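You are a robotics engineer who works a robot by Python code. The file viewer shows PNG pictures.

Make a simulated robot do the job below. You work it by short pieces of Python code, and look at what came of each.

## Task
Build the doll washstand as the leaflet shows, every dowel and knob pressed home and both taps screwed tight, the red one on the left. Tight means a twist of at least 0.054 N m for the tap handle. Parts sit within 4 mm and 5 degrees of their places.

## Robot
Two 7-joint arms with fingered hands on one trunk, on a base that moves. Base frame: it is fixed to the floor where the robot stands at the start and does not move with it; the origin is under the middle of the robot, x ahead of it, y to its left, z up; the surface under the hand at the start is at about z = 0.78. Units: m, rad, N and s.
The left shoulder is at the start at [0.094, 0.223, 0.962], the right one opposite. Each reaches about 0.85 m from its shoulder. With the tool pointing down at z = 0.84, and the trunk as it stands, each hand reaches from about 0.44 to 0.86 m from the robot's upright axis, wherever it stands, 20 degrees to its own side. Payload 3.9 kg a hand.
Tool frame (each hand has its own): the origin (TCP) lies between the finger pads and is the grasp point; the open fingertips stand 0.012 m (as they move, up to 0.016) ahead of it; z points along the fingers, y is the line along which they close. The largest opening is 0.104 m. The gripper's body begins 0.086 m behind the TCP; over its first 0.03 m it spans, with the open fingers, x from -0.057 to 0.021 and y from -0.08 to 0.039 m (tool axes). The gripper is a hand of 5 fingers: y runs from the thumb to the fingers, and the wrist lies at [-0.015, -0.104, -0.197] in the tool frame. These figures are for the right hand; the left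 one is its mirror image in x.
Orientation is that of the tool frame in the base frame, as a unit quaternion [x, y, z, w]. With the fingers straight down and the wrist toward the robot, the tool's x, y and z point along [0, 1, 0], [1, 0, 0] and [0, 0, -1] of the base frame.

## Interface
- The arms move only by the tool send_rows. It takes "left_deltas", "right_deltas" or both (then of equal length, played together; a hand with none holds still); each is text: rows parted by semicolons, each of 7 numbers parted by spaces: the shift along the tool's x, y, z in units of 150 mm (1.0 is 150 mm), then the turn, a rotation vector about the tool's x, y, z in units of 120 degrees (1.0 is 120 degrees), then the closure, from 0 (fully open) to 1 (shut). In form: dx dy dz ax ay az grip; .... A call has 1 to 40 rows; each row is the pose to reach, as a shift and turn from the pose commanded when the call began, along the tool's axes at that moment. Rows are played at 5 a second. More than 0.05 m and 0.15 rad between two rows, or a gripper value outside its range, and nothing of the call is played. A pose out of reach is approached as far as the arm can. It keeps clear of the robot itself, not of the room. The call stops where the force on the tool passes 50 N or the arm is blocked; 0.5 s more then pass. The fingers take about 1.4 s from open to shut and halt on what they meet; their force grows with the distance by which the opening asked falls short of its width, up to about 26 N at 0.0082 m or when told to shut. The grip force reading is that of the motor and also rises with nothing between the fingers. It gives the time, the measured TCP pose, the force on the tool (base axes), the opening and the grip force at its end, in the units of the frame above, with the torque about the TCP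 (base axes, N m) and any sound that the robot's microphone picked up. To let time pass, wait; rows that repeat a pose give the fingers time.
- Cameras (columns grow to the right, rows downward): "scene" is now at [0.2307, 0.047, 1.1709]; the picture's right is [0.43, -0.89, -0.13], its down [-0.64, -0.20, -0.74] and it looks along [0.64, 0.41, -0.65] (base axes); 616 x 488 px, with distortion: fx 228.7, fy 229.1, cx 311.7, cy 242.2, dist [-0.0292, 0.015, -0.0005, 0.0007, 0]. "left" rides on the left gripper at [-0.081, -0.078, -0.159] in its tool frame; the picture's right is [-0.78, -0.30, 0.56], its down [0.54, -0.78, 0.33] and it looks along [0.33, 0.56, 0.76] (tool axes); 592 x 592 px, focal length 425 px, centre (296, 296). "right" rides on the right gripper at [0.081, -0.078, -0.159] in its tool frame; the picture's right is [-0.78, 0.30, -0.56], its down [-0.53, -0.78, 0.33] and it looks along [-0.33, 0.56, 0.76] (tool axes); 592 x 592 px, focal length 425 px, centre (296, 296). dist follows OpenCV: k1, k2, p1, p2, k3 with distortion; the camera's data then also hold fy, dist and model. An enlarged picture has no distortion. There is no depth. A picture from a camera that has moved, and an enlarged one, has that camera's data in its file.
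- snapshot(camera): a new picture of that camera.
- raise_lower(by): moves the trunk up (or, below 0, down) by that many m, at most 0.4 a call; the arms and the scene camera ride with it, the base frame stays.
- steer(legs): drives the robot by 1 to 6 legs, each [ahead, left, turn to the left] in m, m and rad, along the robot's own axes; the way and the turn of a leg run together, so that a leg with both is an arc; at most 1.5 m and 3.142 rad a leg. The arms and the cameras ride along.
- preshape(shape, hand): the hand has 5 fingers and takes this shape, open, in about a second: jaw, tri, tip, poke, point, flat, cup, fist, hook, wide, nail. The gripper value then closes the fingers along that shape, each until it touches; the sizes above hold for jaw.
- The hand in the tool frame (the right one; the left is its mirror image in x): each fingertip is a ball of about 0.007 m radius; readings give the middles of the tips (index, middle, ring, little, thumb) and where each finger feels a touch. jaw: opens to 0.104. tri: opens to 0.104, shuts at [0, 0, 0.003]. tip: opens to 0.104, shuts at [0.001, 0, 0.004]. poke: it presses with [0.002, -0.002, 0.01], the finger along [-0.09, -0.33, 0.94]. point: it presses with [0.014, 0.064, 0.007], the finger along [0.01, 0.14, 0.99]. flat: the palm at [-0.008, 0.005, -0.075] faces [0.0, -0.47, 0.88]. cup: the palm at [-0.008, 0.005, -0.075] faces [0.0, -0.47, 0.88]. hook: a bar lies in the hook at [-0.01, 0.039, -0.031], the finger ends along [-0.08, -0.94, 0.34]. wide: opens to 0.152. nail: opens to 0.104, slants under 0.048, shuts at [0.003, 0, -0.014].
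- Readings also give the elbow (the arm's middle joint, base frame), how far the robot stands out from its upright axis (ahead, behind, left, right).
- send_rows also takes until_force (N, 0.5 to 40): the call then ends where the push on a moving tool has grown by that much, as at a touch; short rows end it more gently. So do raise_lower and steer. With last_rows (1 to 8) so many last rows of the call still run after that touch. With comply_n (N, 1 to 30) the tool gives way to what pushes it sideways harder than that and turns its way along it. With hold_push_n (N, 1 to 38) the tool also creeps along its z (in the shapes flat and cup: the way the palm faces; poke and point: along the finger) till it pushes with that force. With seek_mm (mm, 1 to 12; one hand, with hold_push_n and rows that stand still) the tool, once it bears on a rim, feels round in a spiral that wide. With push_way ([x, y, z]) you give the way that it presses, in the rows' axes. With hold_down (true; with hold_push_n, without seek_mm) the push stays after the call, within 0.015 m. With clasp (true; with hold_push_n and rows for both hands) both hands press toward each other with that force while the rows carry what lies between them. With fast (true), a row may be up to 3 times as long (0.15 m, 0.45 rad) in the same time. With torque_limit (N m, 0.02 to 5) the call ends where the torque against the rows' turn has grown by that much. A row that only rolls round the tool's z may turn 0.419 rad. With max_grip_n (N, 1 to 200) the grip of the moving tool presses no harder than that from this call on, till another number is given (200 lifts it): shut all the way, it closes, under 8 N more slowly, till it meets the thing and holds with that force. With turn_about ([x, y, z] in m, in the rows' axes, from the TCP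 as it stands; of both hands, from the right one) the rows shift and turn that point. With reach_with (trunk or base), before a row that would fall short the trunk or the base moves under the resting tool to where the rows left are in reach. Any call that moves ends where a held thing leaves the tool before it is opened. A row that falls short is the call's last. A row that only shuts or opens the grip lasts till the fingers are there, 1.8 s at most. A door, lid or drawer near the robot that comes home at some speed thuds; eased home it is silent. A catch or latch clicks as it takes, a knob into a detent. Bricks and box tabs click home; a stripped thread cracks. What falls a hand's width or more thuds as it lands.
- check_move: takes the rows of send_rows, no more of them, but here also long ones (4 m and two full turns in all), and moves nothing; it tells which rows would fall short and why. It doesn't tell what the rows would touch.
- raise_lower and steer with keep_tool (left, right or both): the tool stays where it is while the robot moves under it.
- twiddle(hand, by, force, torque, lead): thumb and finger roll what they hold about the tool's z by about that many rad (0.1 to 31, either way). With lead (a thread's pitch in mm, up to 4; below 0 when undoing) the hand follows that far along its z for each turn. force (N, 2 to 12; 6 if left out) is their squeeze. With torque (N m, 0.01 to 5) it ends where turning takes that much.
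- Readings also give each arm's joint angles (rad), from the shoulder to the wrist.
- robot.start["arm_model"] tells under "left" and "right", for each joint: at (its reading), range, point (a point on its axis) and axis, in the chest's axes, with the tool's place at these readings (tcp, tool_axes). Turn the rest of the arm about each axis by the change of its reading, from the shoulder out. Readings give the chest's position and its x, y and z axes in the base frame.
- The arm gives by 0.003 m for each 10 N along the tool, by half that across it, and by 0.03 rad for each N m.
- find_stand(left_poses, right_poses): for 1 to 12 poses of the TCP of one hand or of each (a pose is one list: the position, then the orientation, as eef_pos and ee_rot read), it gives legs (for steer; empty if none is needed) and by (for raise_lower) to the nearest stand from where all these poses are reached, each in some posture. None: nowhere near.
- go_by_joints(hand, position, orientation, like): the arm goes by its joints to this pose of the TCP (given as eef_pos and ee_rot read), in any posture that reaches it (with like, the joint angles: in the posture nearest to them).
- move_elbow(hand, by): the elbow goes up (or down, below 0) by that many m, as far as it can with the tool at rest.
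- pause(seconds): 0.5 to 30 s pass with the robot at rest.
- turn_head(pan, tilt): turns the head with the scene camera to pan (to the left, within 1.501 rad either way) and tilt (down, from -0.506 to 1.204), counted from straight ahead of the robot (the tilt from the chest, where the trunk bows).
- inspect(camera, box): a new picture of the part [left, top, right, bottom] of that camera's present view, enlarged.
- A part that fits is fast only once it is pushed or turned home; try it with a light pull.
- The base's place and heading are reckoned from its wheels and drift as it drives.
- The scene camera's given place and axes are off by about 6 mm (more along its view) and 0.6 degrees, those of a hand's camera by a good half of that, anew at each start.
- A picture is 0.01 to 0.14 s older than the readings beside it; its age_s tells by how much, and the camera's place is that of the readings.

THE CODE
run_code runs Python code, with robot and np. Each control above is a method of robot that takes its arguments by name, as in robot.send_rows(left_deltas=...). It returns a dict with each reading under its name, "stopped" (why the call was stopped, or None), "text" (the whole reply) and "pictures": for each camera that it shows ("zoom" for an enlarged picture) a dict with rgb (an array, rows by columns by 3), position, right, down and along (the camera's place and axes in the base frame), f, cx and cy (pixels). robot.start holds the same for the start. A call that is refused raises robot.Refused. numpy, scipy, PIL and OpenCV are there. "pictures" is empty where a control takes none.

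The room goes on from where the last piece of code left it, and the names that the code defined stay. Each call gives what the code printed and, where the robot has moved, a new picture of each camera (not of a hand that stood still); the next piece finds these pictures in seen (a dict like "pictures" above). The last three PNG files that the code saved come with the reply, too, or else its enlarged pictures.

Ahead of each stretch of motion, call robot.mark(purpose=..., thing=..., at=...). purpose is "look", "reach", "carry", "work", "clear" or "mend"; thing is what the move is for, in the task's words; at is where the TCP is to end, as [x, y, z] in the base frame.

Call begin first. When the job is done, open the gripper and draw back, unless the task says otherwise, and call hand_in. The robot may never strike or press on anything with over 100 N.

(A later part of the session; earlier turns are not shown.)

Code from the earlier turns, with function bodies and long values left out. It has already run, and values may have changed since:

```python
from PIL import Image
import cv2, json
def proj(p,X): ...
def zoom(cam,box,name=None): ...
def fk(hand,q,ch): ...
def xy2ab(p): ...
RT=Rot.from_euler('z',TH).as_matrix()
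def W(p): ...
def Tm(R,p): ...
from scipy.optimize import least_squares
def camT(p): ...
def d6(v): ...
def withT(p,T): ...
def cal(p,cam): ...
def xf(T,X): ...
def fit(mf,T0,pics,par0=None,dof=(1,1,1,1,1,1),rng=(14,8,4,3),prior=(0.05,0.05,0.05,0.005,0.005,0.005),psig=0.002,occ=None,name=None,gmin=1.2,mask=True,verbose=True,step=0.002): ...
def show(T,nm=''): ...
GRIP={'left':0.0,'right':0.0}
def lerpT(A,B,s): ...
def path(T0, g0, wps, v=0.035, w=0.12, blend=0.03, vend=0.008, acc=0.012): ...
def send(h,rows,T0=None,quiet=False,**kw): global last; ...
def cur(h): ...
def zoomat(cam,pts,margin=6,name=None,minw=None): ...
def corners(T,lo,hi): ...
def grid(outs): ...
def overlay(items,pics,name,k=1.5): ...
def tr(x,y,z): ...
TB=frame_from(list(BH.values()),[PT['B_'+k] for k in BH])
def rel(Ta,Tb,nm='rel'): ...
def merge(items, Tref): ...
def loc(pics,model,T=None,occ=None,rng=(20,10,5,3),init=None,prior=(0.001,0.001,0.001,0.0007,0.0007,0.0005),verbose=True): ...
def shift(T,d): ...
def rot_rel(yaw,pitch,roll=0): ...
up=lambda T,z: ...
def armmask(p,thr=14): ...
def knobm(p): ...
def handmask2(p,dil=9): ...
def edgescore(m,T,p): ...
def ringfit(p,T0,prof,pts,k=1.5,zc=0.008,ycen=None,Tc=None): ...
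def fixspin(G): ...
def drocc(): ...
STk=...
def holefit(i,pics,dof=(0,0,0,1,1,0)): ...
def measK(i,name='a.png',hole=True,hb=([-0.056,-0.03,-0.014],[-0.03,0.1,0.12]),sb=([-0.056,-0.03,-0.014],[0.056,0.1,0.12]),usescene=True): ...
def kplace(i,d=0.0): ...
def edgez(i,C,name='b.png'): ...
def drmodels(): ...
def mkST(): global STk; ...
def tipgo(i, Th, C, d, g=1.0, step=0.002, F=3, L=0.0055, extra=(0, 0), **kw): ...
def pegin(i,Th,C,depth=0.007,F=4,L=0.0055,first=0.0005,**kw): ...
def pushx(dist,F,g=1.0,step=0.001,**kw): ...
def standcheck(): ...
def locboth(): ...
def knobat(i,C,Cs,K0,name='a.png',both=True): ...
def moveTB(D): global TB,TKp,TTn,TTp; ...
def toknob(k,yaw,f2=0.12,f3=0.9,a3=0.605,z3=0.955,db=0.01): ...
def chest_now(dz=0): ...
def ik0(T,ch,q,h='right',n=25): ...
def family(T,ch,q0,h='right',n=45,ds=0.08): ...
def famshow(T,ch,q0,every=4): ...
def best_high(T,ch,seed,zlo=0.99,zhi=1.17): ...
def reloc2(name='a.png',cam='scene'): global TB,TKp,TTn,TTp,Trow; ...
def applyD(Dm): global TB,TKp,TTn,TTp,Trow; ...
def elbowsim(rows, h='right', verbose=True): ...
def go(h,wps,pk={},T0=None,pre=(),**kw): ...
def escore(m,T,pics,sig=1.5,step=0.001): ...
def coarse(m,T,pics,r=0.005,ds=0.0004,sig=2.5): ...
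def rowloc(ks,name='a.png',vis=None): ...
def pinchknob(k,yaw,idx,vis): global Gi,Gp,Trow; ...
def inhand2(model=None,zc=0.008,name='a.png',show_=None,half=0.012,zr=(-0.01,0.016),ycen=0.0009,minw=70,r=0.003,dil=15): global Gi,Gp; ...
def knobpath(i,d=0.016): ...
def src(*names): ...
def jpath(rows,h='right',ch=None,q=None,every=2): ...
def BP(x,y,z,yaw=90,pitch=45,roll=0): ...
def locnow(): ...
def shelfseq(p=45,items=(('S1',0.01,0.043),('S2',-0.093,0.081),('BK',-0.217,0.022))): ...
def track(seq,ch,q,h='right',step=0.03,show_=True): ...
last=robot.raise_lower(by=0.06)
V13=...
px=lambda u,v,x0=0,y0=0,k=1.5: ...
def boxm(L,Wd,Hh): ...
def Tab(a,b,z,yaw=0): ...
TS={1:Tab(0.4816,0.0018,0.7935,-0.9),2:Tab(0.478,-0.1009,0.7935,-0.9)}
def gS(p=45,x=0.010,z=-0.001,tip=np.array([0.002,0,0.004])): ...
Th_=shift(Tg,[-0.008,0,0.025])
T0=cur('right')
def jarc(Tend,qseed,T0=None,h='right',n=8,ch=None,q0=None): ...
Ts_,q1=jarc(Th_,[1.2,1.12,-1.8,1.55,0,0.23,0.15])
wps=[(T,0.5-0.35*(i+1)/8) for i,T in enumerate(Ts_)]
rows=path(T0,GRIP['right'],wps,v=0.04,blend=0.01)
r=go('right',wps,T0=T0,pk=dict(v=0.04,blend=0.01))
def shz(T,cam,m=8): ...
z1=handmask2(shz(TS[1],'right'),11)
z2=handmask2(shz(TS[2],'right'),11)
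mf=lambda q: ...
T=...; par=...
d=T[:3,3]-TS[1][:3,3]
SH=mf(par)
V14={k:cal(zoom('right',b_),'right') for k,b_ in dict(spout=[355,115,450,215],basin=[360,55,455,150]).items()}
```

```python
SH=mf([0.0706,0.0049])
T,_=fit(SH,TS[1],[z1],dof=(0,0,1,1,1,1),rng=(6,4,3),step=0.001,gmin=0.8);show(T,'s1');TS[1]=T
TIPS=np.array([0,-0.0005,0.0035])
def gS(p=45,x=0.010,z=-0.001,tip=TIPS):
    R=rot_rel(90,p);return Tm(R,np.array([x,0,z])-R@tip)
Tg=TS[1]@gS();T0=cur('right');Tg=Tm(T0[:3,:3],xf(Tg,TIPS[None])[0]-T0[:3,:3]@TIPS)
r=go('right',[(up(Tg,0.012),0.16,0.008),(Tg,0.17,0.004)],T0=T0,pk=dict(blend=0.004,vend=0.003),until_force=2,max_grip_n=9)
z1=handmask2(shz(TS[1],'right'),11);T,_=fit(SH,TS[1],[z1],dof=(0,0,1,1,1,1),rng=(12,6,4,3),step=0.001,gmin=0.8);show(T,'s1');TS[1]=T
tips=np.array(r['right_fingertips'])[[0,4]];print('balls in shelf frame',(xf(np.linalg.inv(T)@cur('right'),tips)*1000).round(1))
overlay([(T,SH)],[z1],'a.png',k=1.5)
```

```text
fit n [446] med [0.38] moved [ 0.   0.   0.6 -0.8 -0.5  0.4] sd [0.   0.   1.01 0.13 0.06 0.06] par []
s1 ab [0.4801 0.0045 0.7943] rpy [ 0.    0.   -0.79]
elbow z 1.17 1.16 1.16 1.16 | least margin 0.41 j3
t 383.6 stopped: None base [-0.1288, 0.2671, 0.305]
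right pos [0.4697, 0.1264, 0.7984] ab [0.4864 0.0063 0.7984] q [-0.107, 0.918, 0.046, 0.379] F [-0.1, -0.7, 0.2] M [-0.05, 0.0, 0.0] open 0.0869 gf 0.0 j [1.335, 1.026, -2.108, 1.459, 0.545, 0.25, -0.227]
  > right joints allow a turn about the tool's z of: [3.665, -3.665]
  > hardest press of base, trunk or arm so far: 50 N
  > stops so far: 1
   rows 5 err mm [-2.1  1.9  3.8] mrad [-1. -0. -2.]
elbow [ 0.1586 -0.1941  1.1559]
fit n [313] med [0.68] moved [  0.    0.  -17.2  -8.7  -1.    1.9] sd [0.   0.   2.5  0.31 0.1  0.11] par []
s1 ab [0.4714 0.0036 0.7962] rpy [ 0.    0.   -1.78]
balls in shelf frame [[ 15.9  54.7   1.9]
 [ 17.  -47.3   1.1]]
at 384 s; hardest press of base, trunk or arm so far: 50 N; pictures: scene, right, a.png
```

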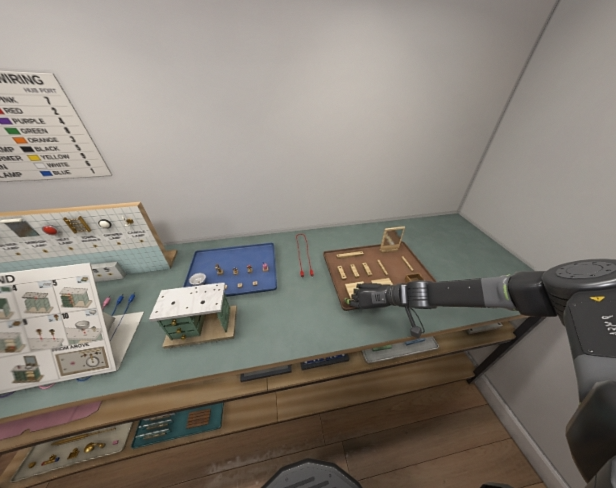

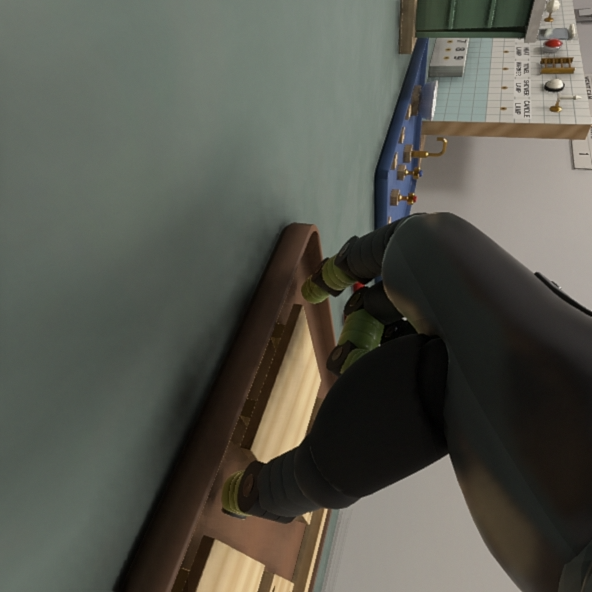

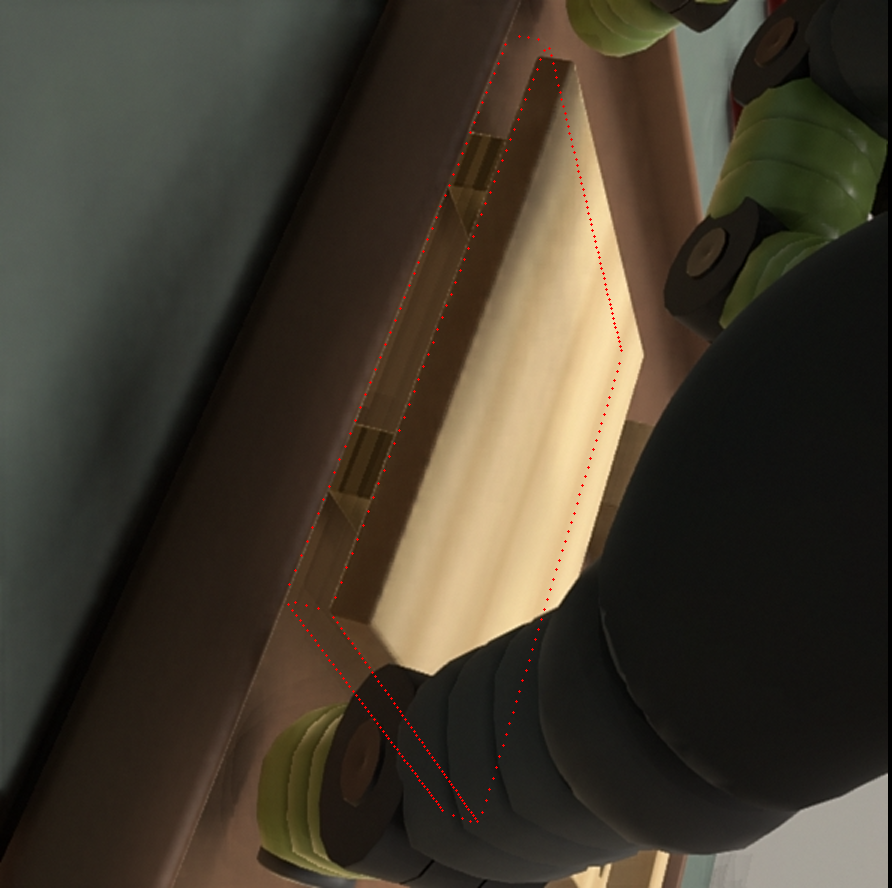

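```python
def pnp(p,T0,obs,k=1.5,dof=(0,0,1,1,1,1),prior=(0.02,0.02,0.01,0.01,0.01,0.01),x0=0,y0=0):
    X=np.array([o[0] for o in obs],float);uv=(np.array([o[1] for o in obs],float)-[x0,y0]+0.5)/k-0.5;dof=np.array(dof,float)
    f=lambda x:np.r_[(proj(p,xf(T0@d6(x*dof),X))-uv).ravel(),x/np.array(prior)]
    s=least_squares(f,np.zeros(6),x_scale=0.001);print('pnp res',np.abs(s.fun[:-6]).max().round(1),'moved',(s.x*dof*1000).round(1));return T0@d6(s.x*dof)
w=0.0353;t_=-0.0049
T=pnp(z1,Tab(0.4801,0.0045,0.7943,-0.8),[((0,w,0),(572,62)),((0,w,t_),(538,56)),((0,-w,0),(371,625)),((0,-w,t_),(330,610)),((0.08,w,0),(643,356))],prior=(1,1,0.003,0.01,0.01,0.01))
T,_=fit(SH,T,[z1],dof=(0,0,1,1,1,1),rng=(4,3),step=0.001,gmin=0.8,prior=(1,1,0.002,0.001,0.001,0.001));show(T,'s1');TS[1]=T
print('balls in shelf frame',(xf(np.linalg.inv(T)@cur('right'),tips)*1000).round(1))
overlay([(T,SH)],[z1],'a.png',k=1.5)
```

```text
pnp res 1.2 moved [ 0.   0.   1.6 -1.5  0.9  3.6]
fit n [309] med [0.31] moved [ 0.   0.   1.6 -0.8 -0.3  0.2] sd [0.   0.   2.1  0.22 0.07 0.06] par []
s1 ab [0.4778 0.0052 0.7981] rpy [ 0.    0.   -0.61]
balls in shelf frame [[ 10.6  52.7  -0.1]
 [  9.7 -49.3  -0.9]]
at 384 s; hardest press of base, trunk or arm so far: 50 N; pictures: a.png
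```

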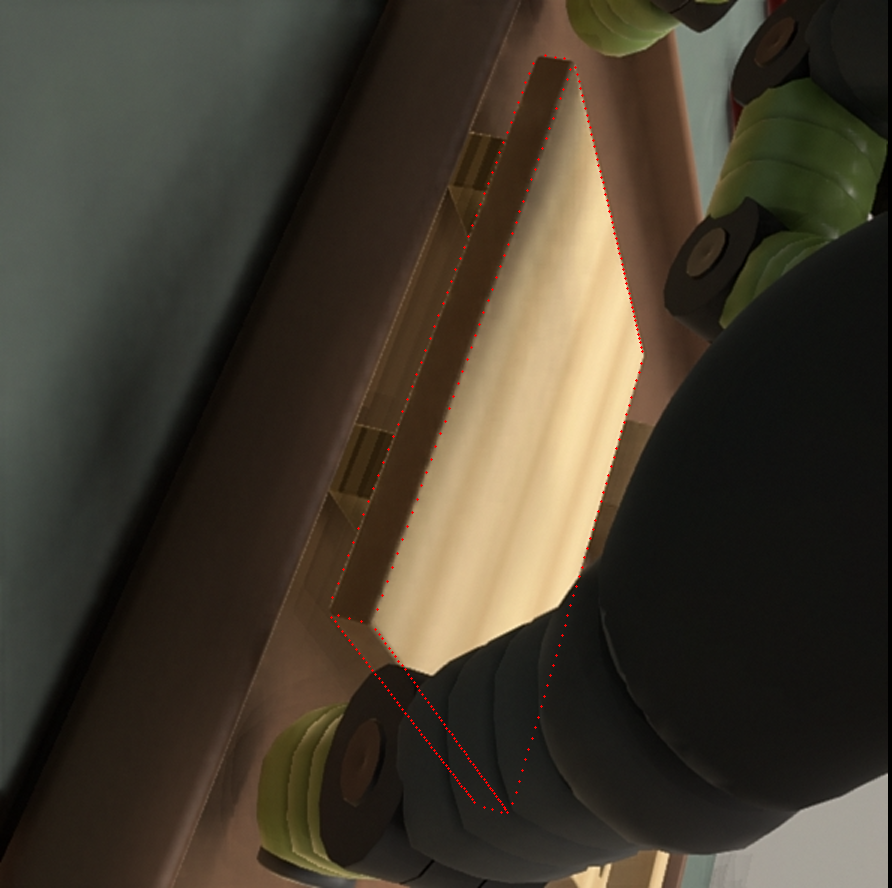

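```python
T0=cur('right');T1=shift(T0,[0,-0.0015,-0.0015])
r=send('right',[(T1,0.22),(T1,1.0),(T1,1.0)],T0,max_grip_n=9);print(r['right_fingertips'])
z1=handmask2(shz(TS[1],'right'),11)
Tc=cur('right');Tp=Tc@np.linalg.inv(T1)@TS[1]
T,_=fit(SH,Tp,[z1],dof=(1,1,1,1,1,1),rng=(6,4,3),step=0.001,gmin=0.8,prior=(0.01,0.01,0.01,0.002,0.002,0.002));show(T,'s1')
tips=np.array(r['right_fingertips'])[[0,4]];print('balls in shelf frame',(xf(np.linalg.inv(T)@Tc,tips)*1000).round(1))
overlay([(T,SH)],[z1],'a.png',k=1.5)
```

```text
t 385.7 stopped: None base [-0.1288, 0.2671, 0.305]
right pos [0.4708, 0.1252, 0.798] ab [0.4871 0.0048 0.798 ] q [-0.107, 0.918, 0.046, 0.379] F [-0.2, 0.4, 0.3] M [0.0, -0.02, 0.02] open 0.0659 gf 8.7 j [1.332, 1.023, -2.108, 1.45, 0.545, 0.257, -0.227]
  > left_mean force: [0.08, 0.09, 0.16]
  > right_mean force: [0.18, 0.14, 0.21]
  > right_touch: [[-0.0002, 0.0329, 0.0042], -, -, -, [0.0005, -0.0364, 0.0023]]
  > right joints allow a turn about the tool's z of: [6.283, -3.665]
  > hardest press of base, trunk or arm so far: 50 N
  > stops so far: 1
[[0.0, 0.038, 0.0044], [-0.0096, -0.0046, -0.0546], [-0.0251, -0.0076, -0.0627], [-0.0362, -0.008, -0.0686], [0.0003, -0.0433, 0.0035]]
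fit n [305] med [0.23] moved [-2.2  1.1 -0.7  2.   0.1 -0.6] sd [1.12 0.65 1.97 0.33 0.15 0.11] par []
s1 ab [0.4821 0.0049 0.7966] rpy [-0.2   0.1  -0.61]
balls in shelf frame [[  9.   38.1  -2.4]
 [  7.8 -43.2  -2.4]]
at 386 s; hardest press of base, trunk or arm so far: 50 N; pictures: scene, right, a.png
```

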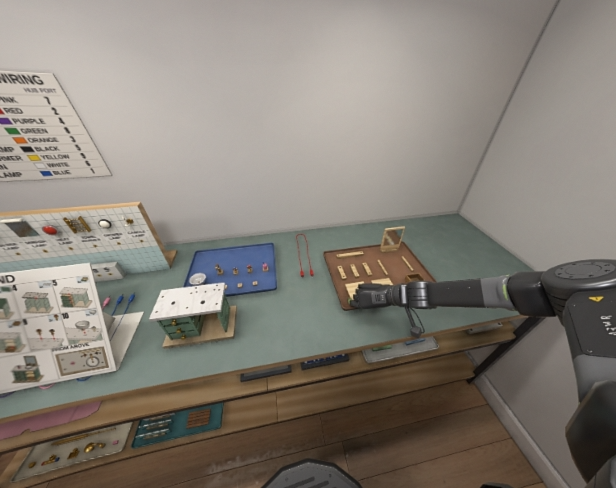

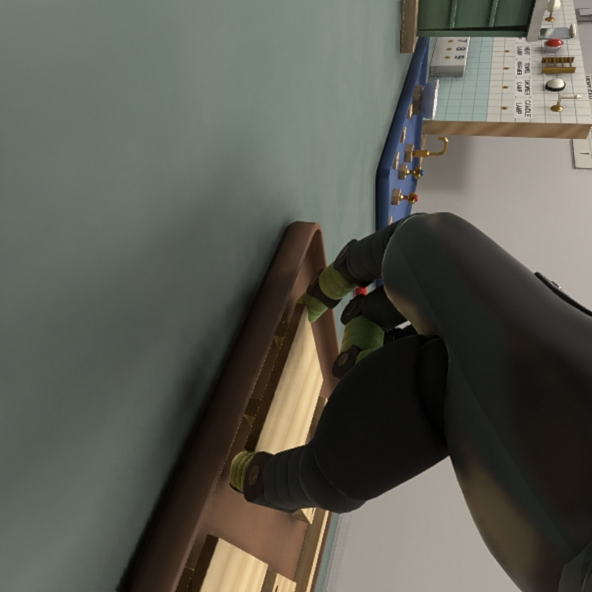

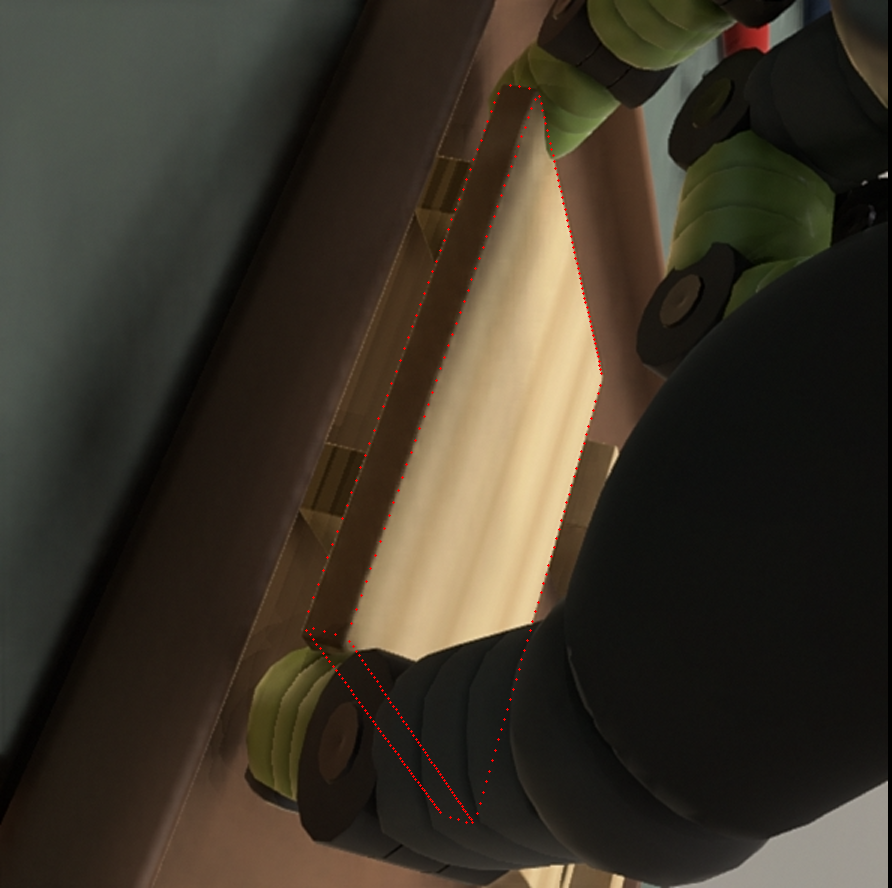

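```python
Gp=np.linalg.inv(Tc)@T
def shplace(i,x,dz=0.0): return TB@tr(x,-0.039,(0.0383,0.0766)[i]+0.0049+dz)
robot.mark(purpose='carry',thing='first shelf',at=list(map(float,(shplace(0,-0.068)@np.linalg.inv(Gp))[:3,3])))
r=go('right',[(up(Tc,0.006),1.0,0.004),(up(Tc,0.022),1.0,0.008)],T0=Tc,pk=dict(blend=0,vend=0.003))
def shinhand(name='a.png',extra=[],rng=(10,6,4,3)):
    Tc=cur('right');Tp=Tc@Gp;z1=handmask2(shz(Tp,'right'),11)
    T,par=fit(mf,Tp,[z1]+extra,par0=[0.0708,0.0049],psig=0.0003,rng=rng,step=0.001,gmin=0.8,prior=(0.02,0.05,0.02,0.002,0.002,0.002));show(T,'shelf');rel(Tp,T,'slip')
    overlay([(T,mf(par))],[z1]+extra,name,k=1.5);return Tc,T
Tc,T=shinhand()
```

```text
elbow z 1.16 1.17 1.17 | least margin 0.39 j3
t 387.0 stopped: None base [-0.1288, 0.2671, 0.305]
right pos [0.4705, 0.1254, 0.8189] ab [0.4869 0.0051 0.8189] q [-0.107, 0.918, 0.046, 0.379] F [0.3, 1.3, 1.0] M [0.03, 0.03, 0.0] open 0.0659 gf 9.1 j [1.415, 1.051, -2.161, 1.511, 0.518, 0.232, -0.18]
  > right_touch: [[-0.0007, 0.0331, 0.0037], -, -, -, [0.0003, -0.0368, 0.0026]]
  > right joints allow a turn about the tool's z of: [0.698, -3.665]
  > hardest press of base, trunk or arm so far: 50 N
  > stops so far: 1
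   rows 4 err mm [-1.9  0.9 -0.4] mrad [-0. -1.  1.]
elbow [ 0.1574 -0.2014  1.1738]
fit n [299] med [0.38] moved [ -5.    2.6 -19.9   5.    0.2  -1. ] sd [1.36 1.89 2.16 1.08 0.41 0.36] par [70.73  5.02]
shelf ab [0.4852 0.006  0.8172] rpy [-0.42  0.21 -1.8 ]
slip mm [ 5.01  0.2  -1.02] deg [-0.29  0.15 -1.14]
at 387 s; hardest press of base, trunk or arm so far: 50 N; pictures: scene, right, a.png
```

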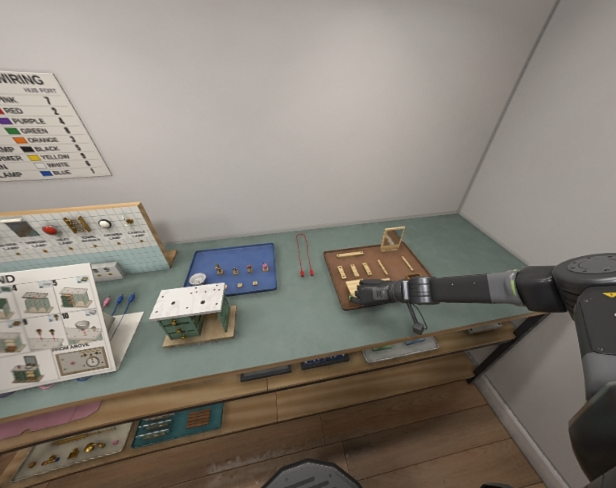

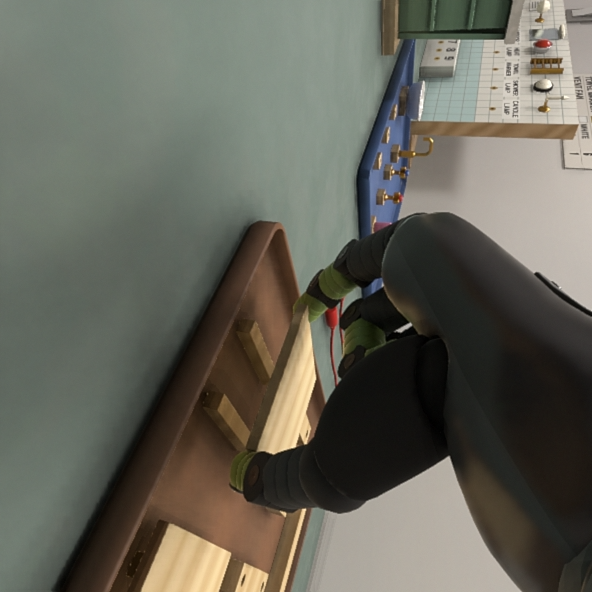

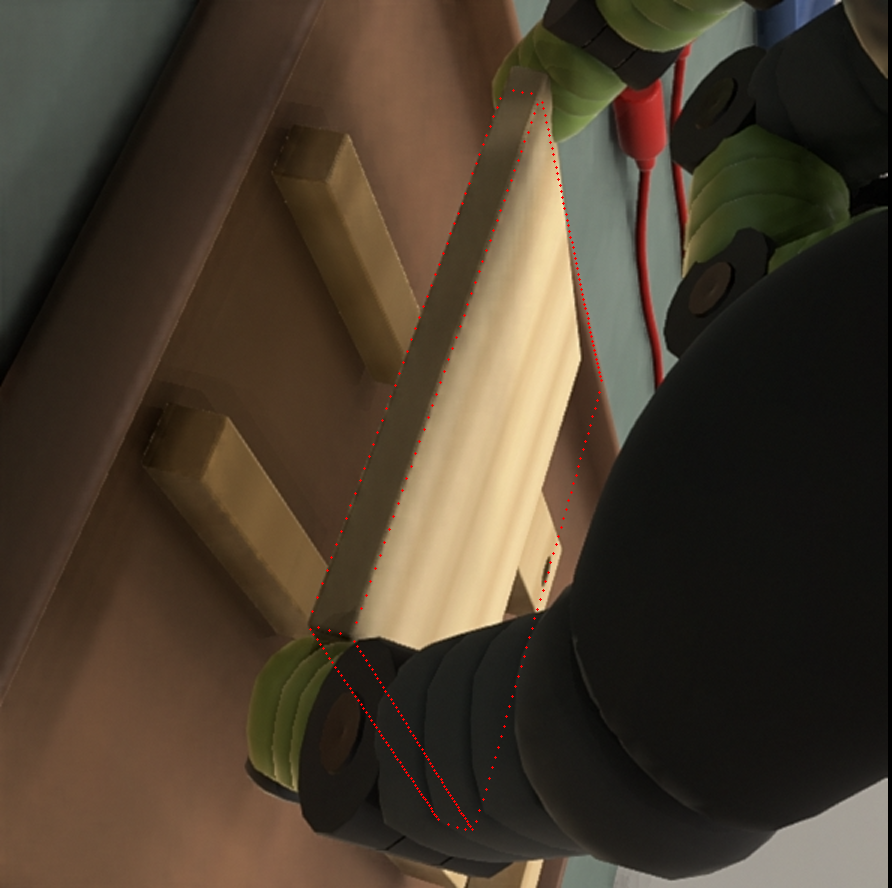

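```python
Tp=Tc@Gp;z1=handmask2(shz(Tp,'right'),11)
T=pnp(z1,Tp,[((0,w,0),(548,76)),((0,w,t_),(513,68)),((0,-w,0),(357,641)),((0,-w,t_),(310,627)),((0.08,w,0),(580,357))],dof=(1,1,1,1,1,1),prior=(0.03,0.1,0.02,0.001,0.002,0.002))
T,_=fit(SH,T,[z1],rng=(4,3),step=0.001,gmin=0.8,prior=(0.02,0.02,0.01,0.0005,0.001,0.001));show(T,'shelf');rel(Tp,T,'slip')
overlay([(T,SH)],[z1],'a.png',k=1.5)
print(robot.snapshot(camera='right')['clock'] if 'clock' in robot.snapshot(camera='right') else '')
```

```text
pnp res 1.0 moved [-0.6 73.   9.5 -0.7 -1.3  1.4]
fit n [315] med [0.28] moved [ 6.6 -4.1 -0.   0.7  0.4 -0.6] sd [1.14 0.72 2.13 0.46 0.13 0.12] par []
shelf ab [0.4801 0.005  0.819 ] rpy [ 0.23  4.02 -0.12]
slip mm [-0.01 -0.84  0.73] deg [0.36 3.95 0.54]
at 387 s; hardest press of base, trunk or arm so far: 50 N; pictures: a.png
```

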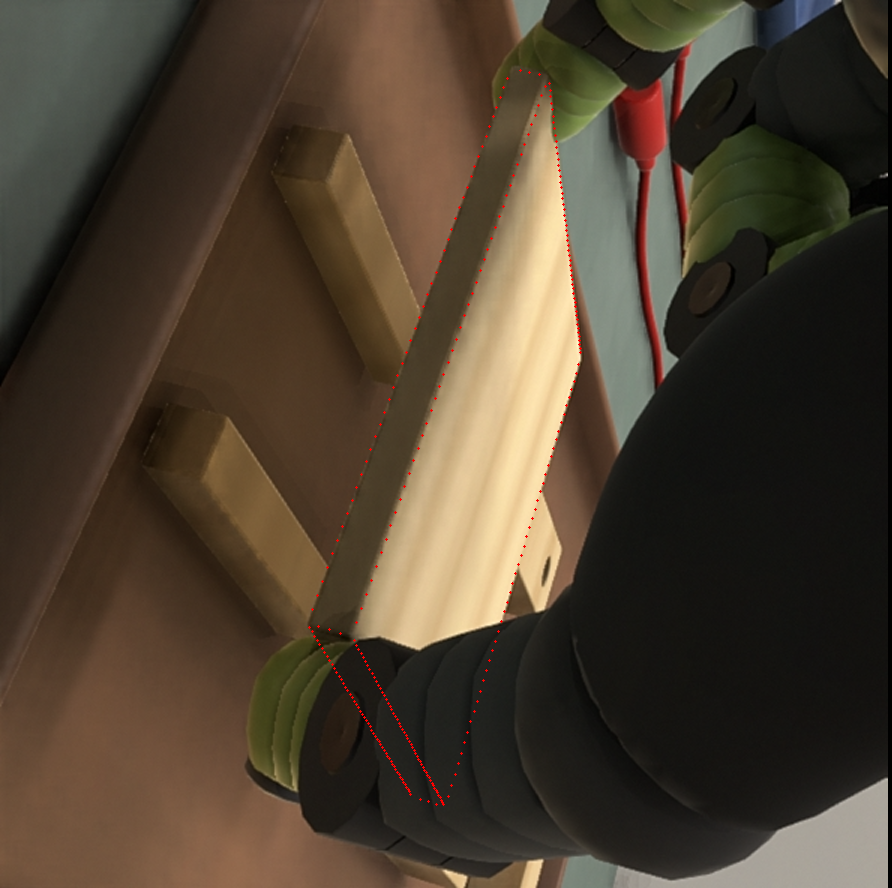

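```python
Gp=np.linalg.inv(Tc)@T
last=robot.pause(seconds=0.6);print(last['clock'])
def shinhand(name='a.png',rng=(8,5,3),sw=True):
    Tc=cur('right');Tp=Tc@Gp;z1=handmask2(shz(Tp,'right'),11)
    cand=[Tp@tr(0.008,0,-0.002)@d6([0,np.radians(d),0,0,0,0])@tr(-0.008,0,0.002) for d in np.arange(-3,25,0.5)]
    sc=[escore(SH,T,[z1],2.0) for T in cand];T=cand[int(np.argmax(sc))]
    T,_=fit(SH,T,[z1],rng=(5,4,3),step=0.001,gmin=0.8,prior=(0.01,0.02,0.01,0.0004,0.0006,0.0006));show(T,'shelf');rel(Tp,T,'slip')
    overlay([(T,SH)],[z1],name,k=1.2);return Tc,T
Tc,T=shinhand()
```

```text
387.6
fit n [309] med [0.3] moved [-0.3  0.4  0.4  0.1  0.  -0. ] sd [1.02 0.67 2.01 0.32 0.1  0.09] par []
shelf ab [0.4805 0.0051 0.8188] rpy [ 0.2   4.03 -0.07]
slip mm [ 0.07  0.02 -0.01] deg [-0.02  0.02  0.02]
at 388 s; hardest press of base, trunk or arm so far: 50 N; pictures: scene, a.png
```

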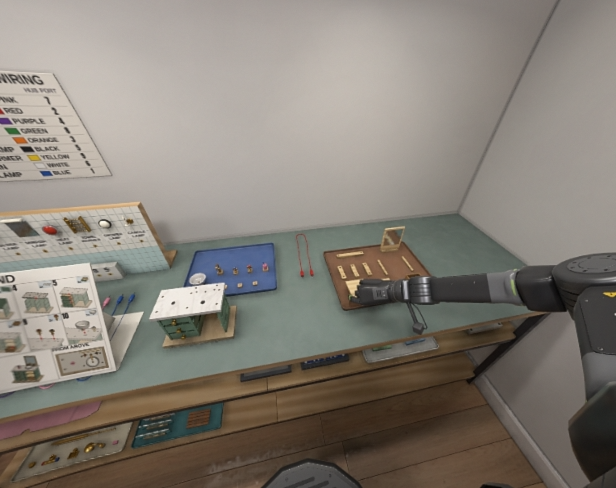

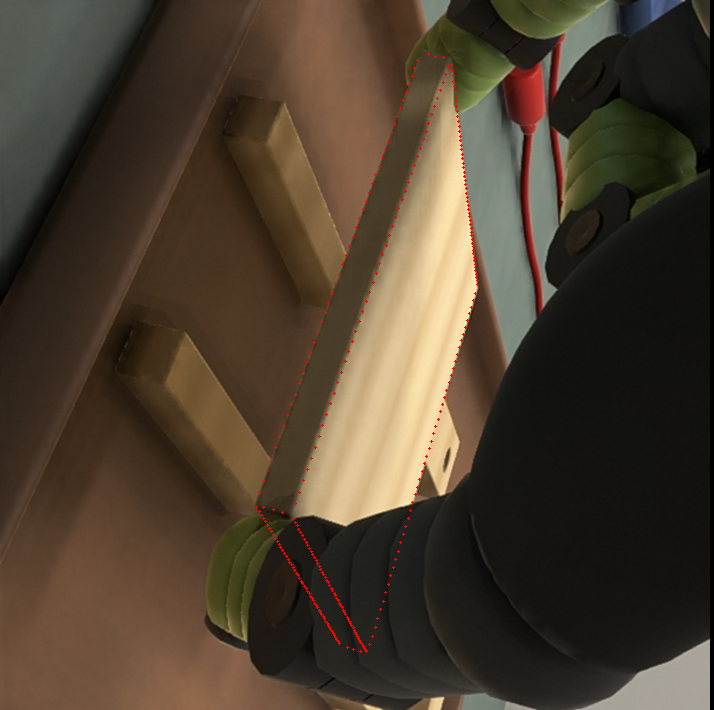

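```python
Gp=np.linalg.inv(Tc)@T;Gi=np.linalg.inv(Gp)
def shpath(i,x=-0.134,dz=0.007):
    T0=cur('right');b=shplace(i,x,dz)@Gi;zb=b[2,3];a0=xy2ab(T0[:3,3])
    R=lambda s:lerpT(T0,b,s)[:3,:3]
    w0=[(Tm(R(0.3),W([0.49,0.03,0.845])),1.0)] if a0[1]<-0.05 else []
    return T0,w0+[(Tm(R(0.7),W([0.485,0.14,0.85])),1.0),(Tm(R(1),W([0.42,0.28,(0.85+zb)/2])),1.0),(Tm(R(1),W([0.357,0.385,zb])),1.0),(b,1.0,0.025)]
T0,wps=shpath(0);show(wps[-1][0]);pk=dict(v=0.036,blend=0.03,acc=0.006,vend=0.006)
rows=path(T0,1.0,wps,**pk);print(len(rows));jpath(rows)
def clearS(rows,pts):
    out=[]
    for T,g in rows:
        X=xf(np.linalg.inv(TB)@T,pts);d=np.maximum(np.abs(X[:,:2])-[0.04,0.085],0);out.append(np.linalg.norm(d,axis=1).min())
    return np.round(np.array(out)*1000)
print(clearS(rows,xf(Gp,np.array([[0.08,y,0] for y in np.linspace(-0.035,0.035,8)]))))
```

```text
ab [0.3604 0.4933 0.8465] rpy [179.93  48.99 177.4 ]
20
0 tcp [0.486 0.014 0.821] q [ 1.41  1.04 -2.14  1.53  0.53  0.2  -0.19] m 0.43 j3 elbow [ 0.158 -0.2    1.171]
2 tcp [0.486 0.048 0.828] q [ 1.34  1.03 -2.02  1.6   0.55  0.08 -0.25] m 0.55 j3 elbow [ 0.159 -0.197  1.161]
4 tcp [0.485 0.103 0.841] q [ 1.18  0.99 -1.76  1.69  0.54 -0.12 -0.29] m 0.80 j3 elbow [ 0.162 -0.187  1.133]
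6 tcp [0.472 0.169 0.85 ] q [ 1.01  0.89 -1.53  1.79  0.4  -0.35 -0.24] m 0.72 j4 elbow [ 0.168 -0.166  1.093]
8 tcp [0.442 0.232 0.849] q [ 0.89  0.76 -1.43  1.87  0.23 -0.56 -0.17] m 0.64 j4 elbow [ 0.174 -0.135  1.054]
10 tcp [0.411 0.295 0.848] q [ 0.81  0.6  -1.4   1.91  0.1  -0.74 -0.12] m 0.60 j4 elbow [ 0.181 -0.092  1.02 ]
12 tcp [0.376 0.354 0.847] q [ 0.76  0.44 -1.42  1.91  0.   -0.9  -0.09] m 0.60 j4 elbow [ 0.184 -0.044  0.992]
14 tcp [0.358 0.402 0.847] q [ 0.74  0.29 -1.43  1.85 -0.05 -0.98 -0.08] m 0.67 j4 elbow [0.186 0.002 0.977]
16 tcp [0.359 0.45  0.847] q [ 0.75  0.14 -1.44  1.72 -0.06 -0.99 -0.08] m 0.55 j2 elbow [0.191 0.05  0.974]
18 tcp [0.36  0.485 0.847] q [ 0.76  0.04 -1.44  1.61 -0.07 -0.99 -0.07] m 0.44 j2 elbow [0.191 0.084 0.975]
19 tcp [0.36  0.493 0.847] q [ 0.76  0.01 -1.44  1.58 -0.07 -0.99 -0.07] m 0.42 j2 elbow [0.191 0.093 0.976]
[394. 381. 362. 337. 307. 274. 241. 208. 177. 146. 116.  86.  58.  34.  17.  14.  14.  14.  14.  14.]
at 388 s; hardest press of base, trunk or arm so far: 50 N; pictures: none, as the robot has not moved
```

```python
r=go('right',wps,T0=T0,pk=pk)
RAILS=dict(boxes=[([-0.04,y0,z-0.0045],[0.04,y1,z]) for z in(0.0383,0.0766) for y0,y1 in((-0.007,-0.0031),(-0.0749,-0.071))])
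def measS(i,x,name='a.png',model=None,bb=([0,-0.04,-0.008],[0.08,0.04,0.002]),place=None,sweep=True,usescene=True):
    model=model or SH;Tc=cur('right')
    zw=handmask2(zoomat('right',corners(TB,[-0.056,-0.1,-0.014],[0.045,0.1,0.12])),11);z1=handmask2(zoomat('right',corners(Tc@Gp,*bb),margin=8),11)
    (zw,),C=loc([zw],STk,rng=(14,8,4,3),occ=[(Tc@Gp,model)]);z1=withT(z1,C@camT(z1))
    zs=armmask(zoomat('scene',corners(TB,[-0.056,-0.1,-0.014],[0.056,0.1,0.13])));zs2=zoomat('scene',corners(C@Tc@Gp,*bb),margin=4)
    (zs,),Cs=loc([zs],STk,rng=(8,5,3),occ=[(C@Tc@Gp,model)]);zs2=handmask2(armmask(withT(zs2,Cs@camT(zs2))),7) if False else armmask(withT(zs2,Cs@camT(zs2)))
    Tp=C@Tc@Gp;T=Tp
    if sweep:
        cand=[Tp@tr(0.008,0,-0.002)@d6([0,np.radians(d),0,0,0,0])@tr(-0.008,0,0.002) for d in np.arange(-6,12,0.5)]
        T=cand[int(np.argmax([escore(model,T,[z1],2.0) for T in cand]))]
    T,_=fit(model,T,[z1,zs2] if usescene else [z1],rng=(7,4,3),step=0.001,gmin=0.8,prior=(0.01,0.02,0.01,0.0007,0.0007,0.0007),occ=[(TB,STk)])
    rel(Tp,T,'slip');D=rel((place or shplace)(i,x),T,'part')
    L=bb[1][0];print('far corners (x,y,z)',(xf(np.linalg.inv(TB)@T,corners(np.eye(4),*model['boxes'][0])[[4,6]])*1000).round(1).tolist())
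    overlay([(T,model),(TB,merge([(TB,STk),(TB,RAILS)],TB))],[zw,z1,zs,zs2],name,k=1.4);return Tc,C,T
Tc,C,Th=measS(0,-0.134)
```

```text
elbow z 1.17 1.16 1.13 1.09 1.05 1.02 0.99 0.98 0.97 0.97 0.98 | least margin 0.42 j2
t 392.0 stopped: None base [-0.1288, 0.2671, 0.305]
right pos [0.227, 0.5687, 0.847] ab [0.3606 0.4949 0.847 ] q [-0.095, 0.904, 0.043, 0.414] F [0.5, 0.2, 0.4] M [-0.01, -0.02, -0.02] open 0.064 gf 9.5 j [0.799, 0.026, -1.482, 1.595, -0.061, -0.988, -0.026]
  > right_touch: [[0.0001, 0.0336, 0.0043], -, -, -, [0.0014, -0.0367, 0.0026]]
  > right joints allow a turn about the tool's z of: [0.873, -1.571]
  > hardest press of base, trunk or arm so far: 50 N
  > stops so far: 1
   rows 20 err mm [ 0.7  1.6 -0.3] mrad [-2. -2. -2.]
elbow [0.2003 0.0922 0.9821]
fit n [758] med [0.2] moved [ 3.9 -0.4  1.7 -1.3  0.5 -0.5] sd [0.45 0.7  0.95 0.1  0.03 0.03] par []
fit n [1128] med [0.14] moved [ 0.8 -3.4  3.4 -0.4 -1.   0.4] sd [0.6  0.61 0.63 0.15 0.12 0.18] par []
fit n [297, 171] med [0.42, 0.36] moved [ -0.1   4.9 -17.7  -2.1  -0.1   0.2] sd [1.01 0.58 1.3  0.26 0.08 0.05] par []
slip mm [-1.95 -0.1   0.77] deg [-0.07  3.78 -1.02]
part mm [-0.08  1.41  8.17] deg [-0.31  3.68 -0.95]
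far corners (x,y,z) [[-55.1, -74.2, 41.5], [-54.0, -3.6, 41.2]]
at 392 s; hardest press of base, trunk or arm so far: 50 N; pictures: scene, right, a.png
```

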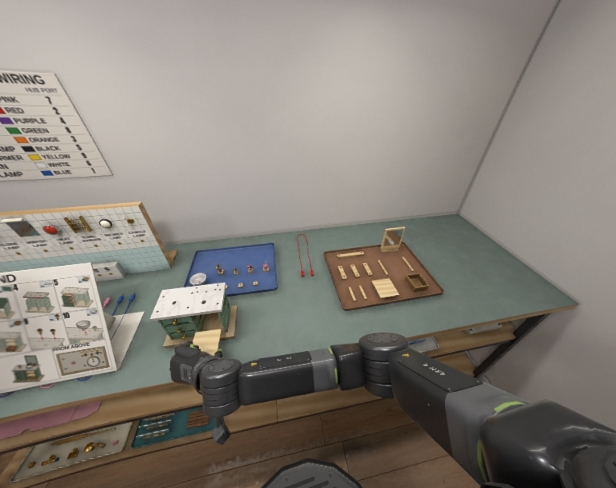

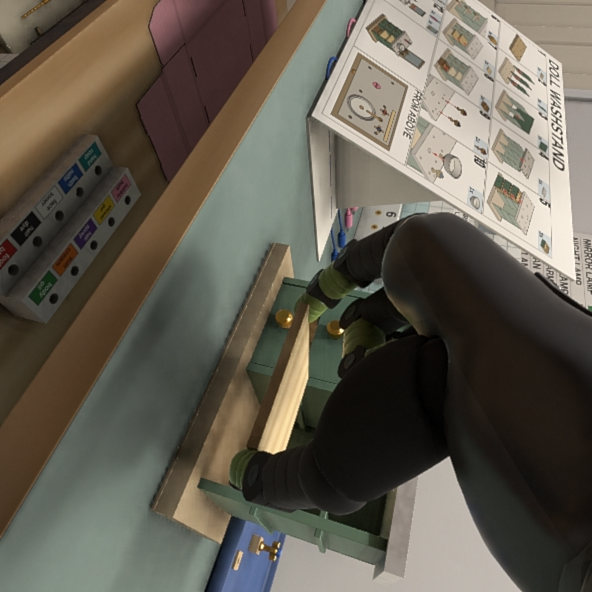

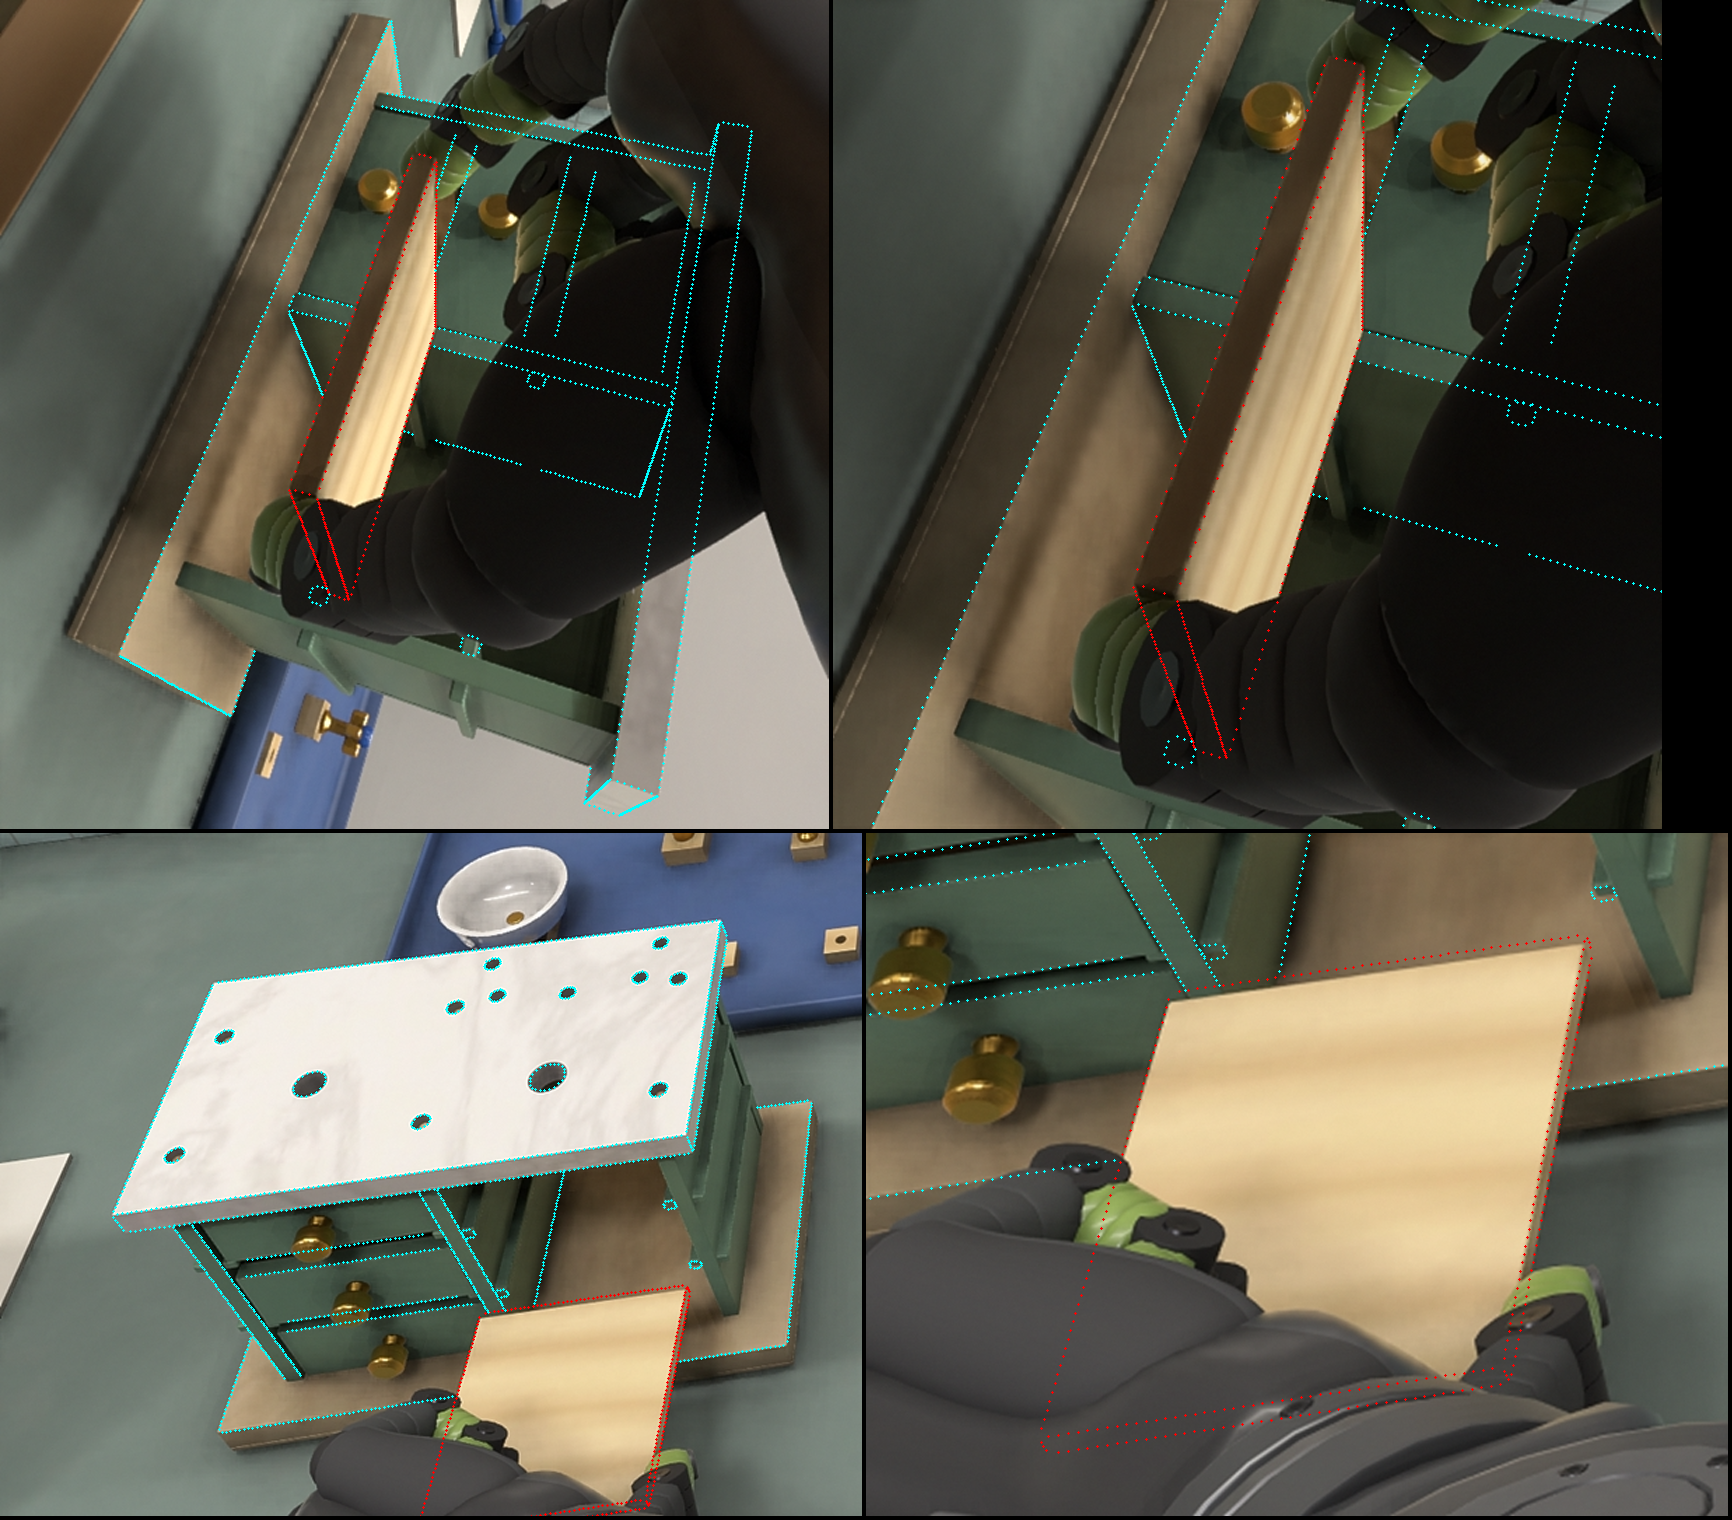

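```python
Gp=np.linalg.inv(C@Tc)@Th
def measS2(i,x,name='a.png',place=None,mfun=None,par0=None,bb=([0,-0.04,-0.008],[0.08,0.04,0.002]),psig=0.0005):
    Tc=cur('right');model=mfun(par0)
    zw=handmask2(zoomat('right',corners(TB,[-0.056,-0.1,-0.014],[0.045,0.1,0.12])),11);z1=handmask2(zoomat('right',corners(Tc@Gp,*bb),margin=8),11)
    (zw,),C=loc([zw],STk,rng=(14,8,4,3),occ=[(Tc@Gp,model)],verbose=False);z1=withT(z1,C@camT(z1))
    zs=armmask(zoomat('scene',corners(TB,[-0.056,-0.1,-0.014],[0.056,0.1,0.13])));zs2=zoomat('scene',corners(C@Tc@Gp,*bb),margin=4)
    (zs,),Cs=loc([zs],STk,rng=(8,5,3),occ=[(C@Tc@Gp,model)],verbose=False);zs2=armmask(withT(zs2,Cs@camT(zs2)))
    Tp=C@Tc@Gp
    T,par=fit(mfun,Tp,[z1,zs2],par0=par0,psig=psig,rng=(12,8,4,3),step=0.001,gmin=0.8,prior=(0.01,0.02,0.01,0.001,0.001,0.001),occ=[(TB,STk)])
    rel(Tp,T,'slip');D=rel((place or shplace)(i,x),T,'part');model=mfun(par)
    print('far corners (x,y,z)',(xf(np.linalg.inv(TB)@T,corners(np.eye(4),*model['boxes'][0])[[4,6]])*1000).round(1).tolist())
    overlay([(T,model),(TB,merge([(TB,STk),(TB,RAILS)],TB))],[z1,zs2],name,k=1.5);return Tc,C,T,par
mf3=lambda q:dict(boxes=[([0,-q[0]/2,-q[1]],[q[2],q[0]/2,0])])
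Tc,C,Th,par=measS2(0,-0.134,mfun=mf3,par0=[0.0706,0.005,0.08])
```

```text
fit n [300, 209] med [0.22, 0.08] moved [-1.1 -1.9  1.6 -1.  -0.3  0.1] sd [0.72 0.69 1.04 0.16 0.07 0.04] par [70.34  4.62 78.95]
slip mm [-1.04 -0.3   0.11] deg [-0.06 -0.11  0.09]
part mm [-1.13  1.12  8.36] deg [-0.36  3.57 -0.85]
far corners (x,y,z) [[-57.1, -74.2, 42.3], [-56.1, -3.9, 41.8]]
at 392 s; hardest press of base, trunk or arm so far: 50 N; pictures: a.png
```

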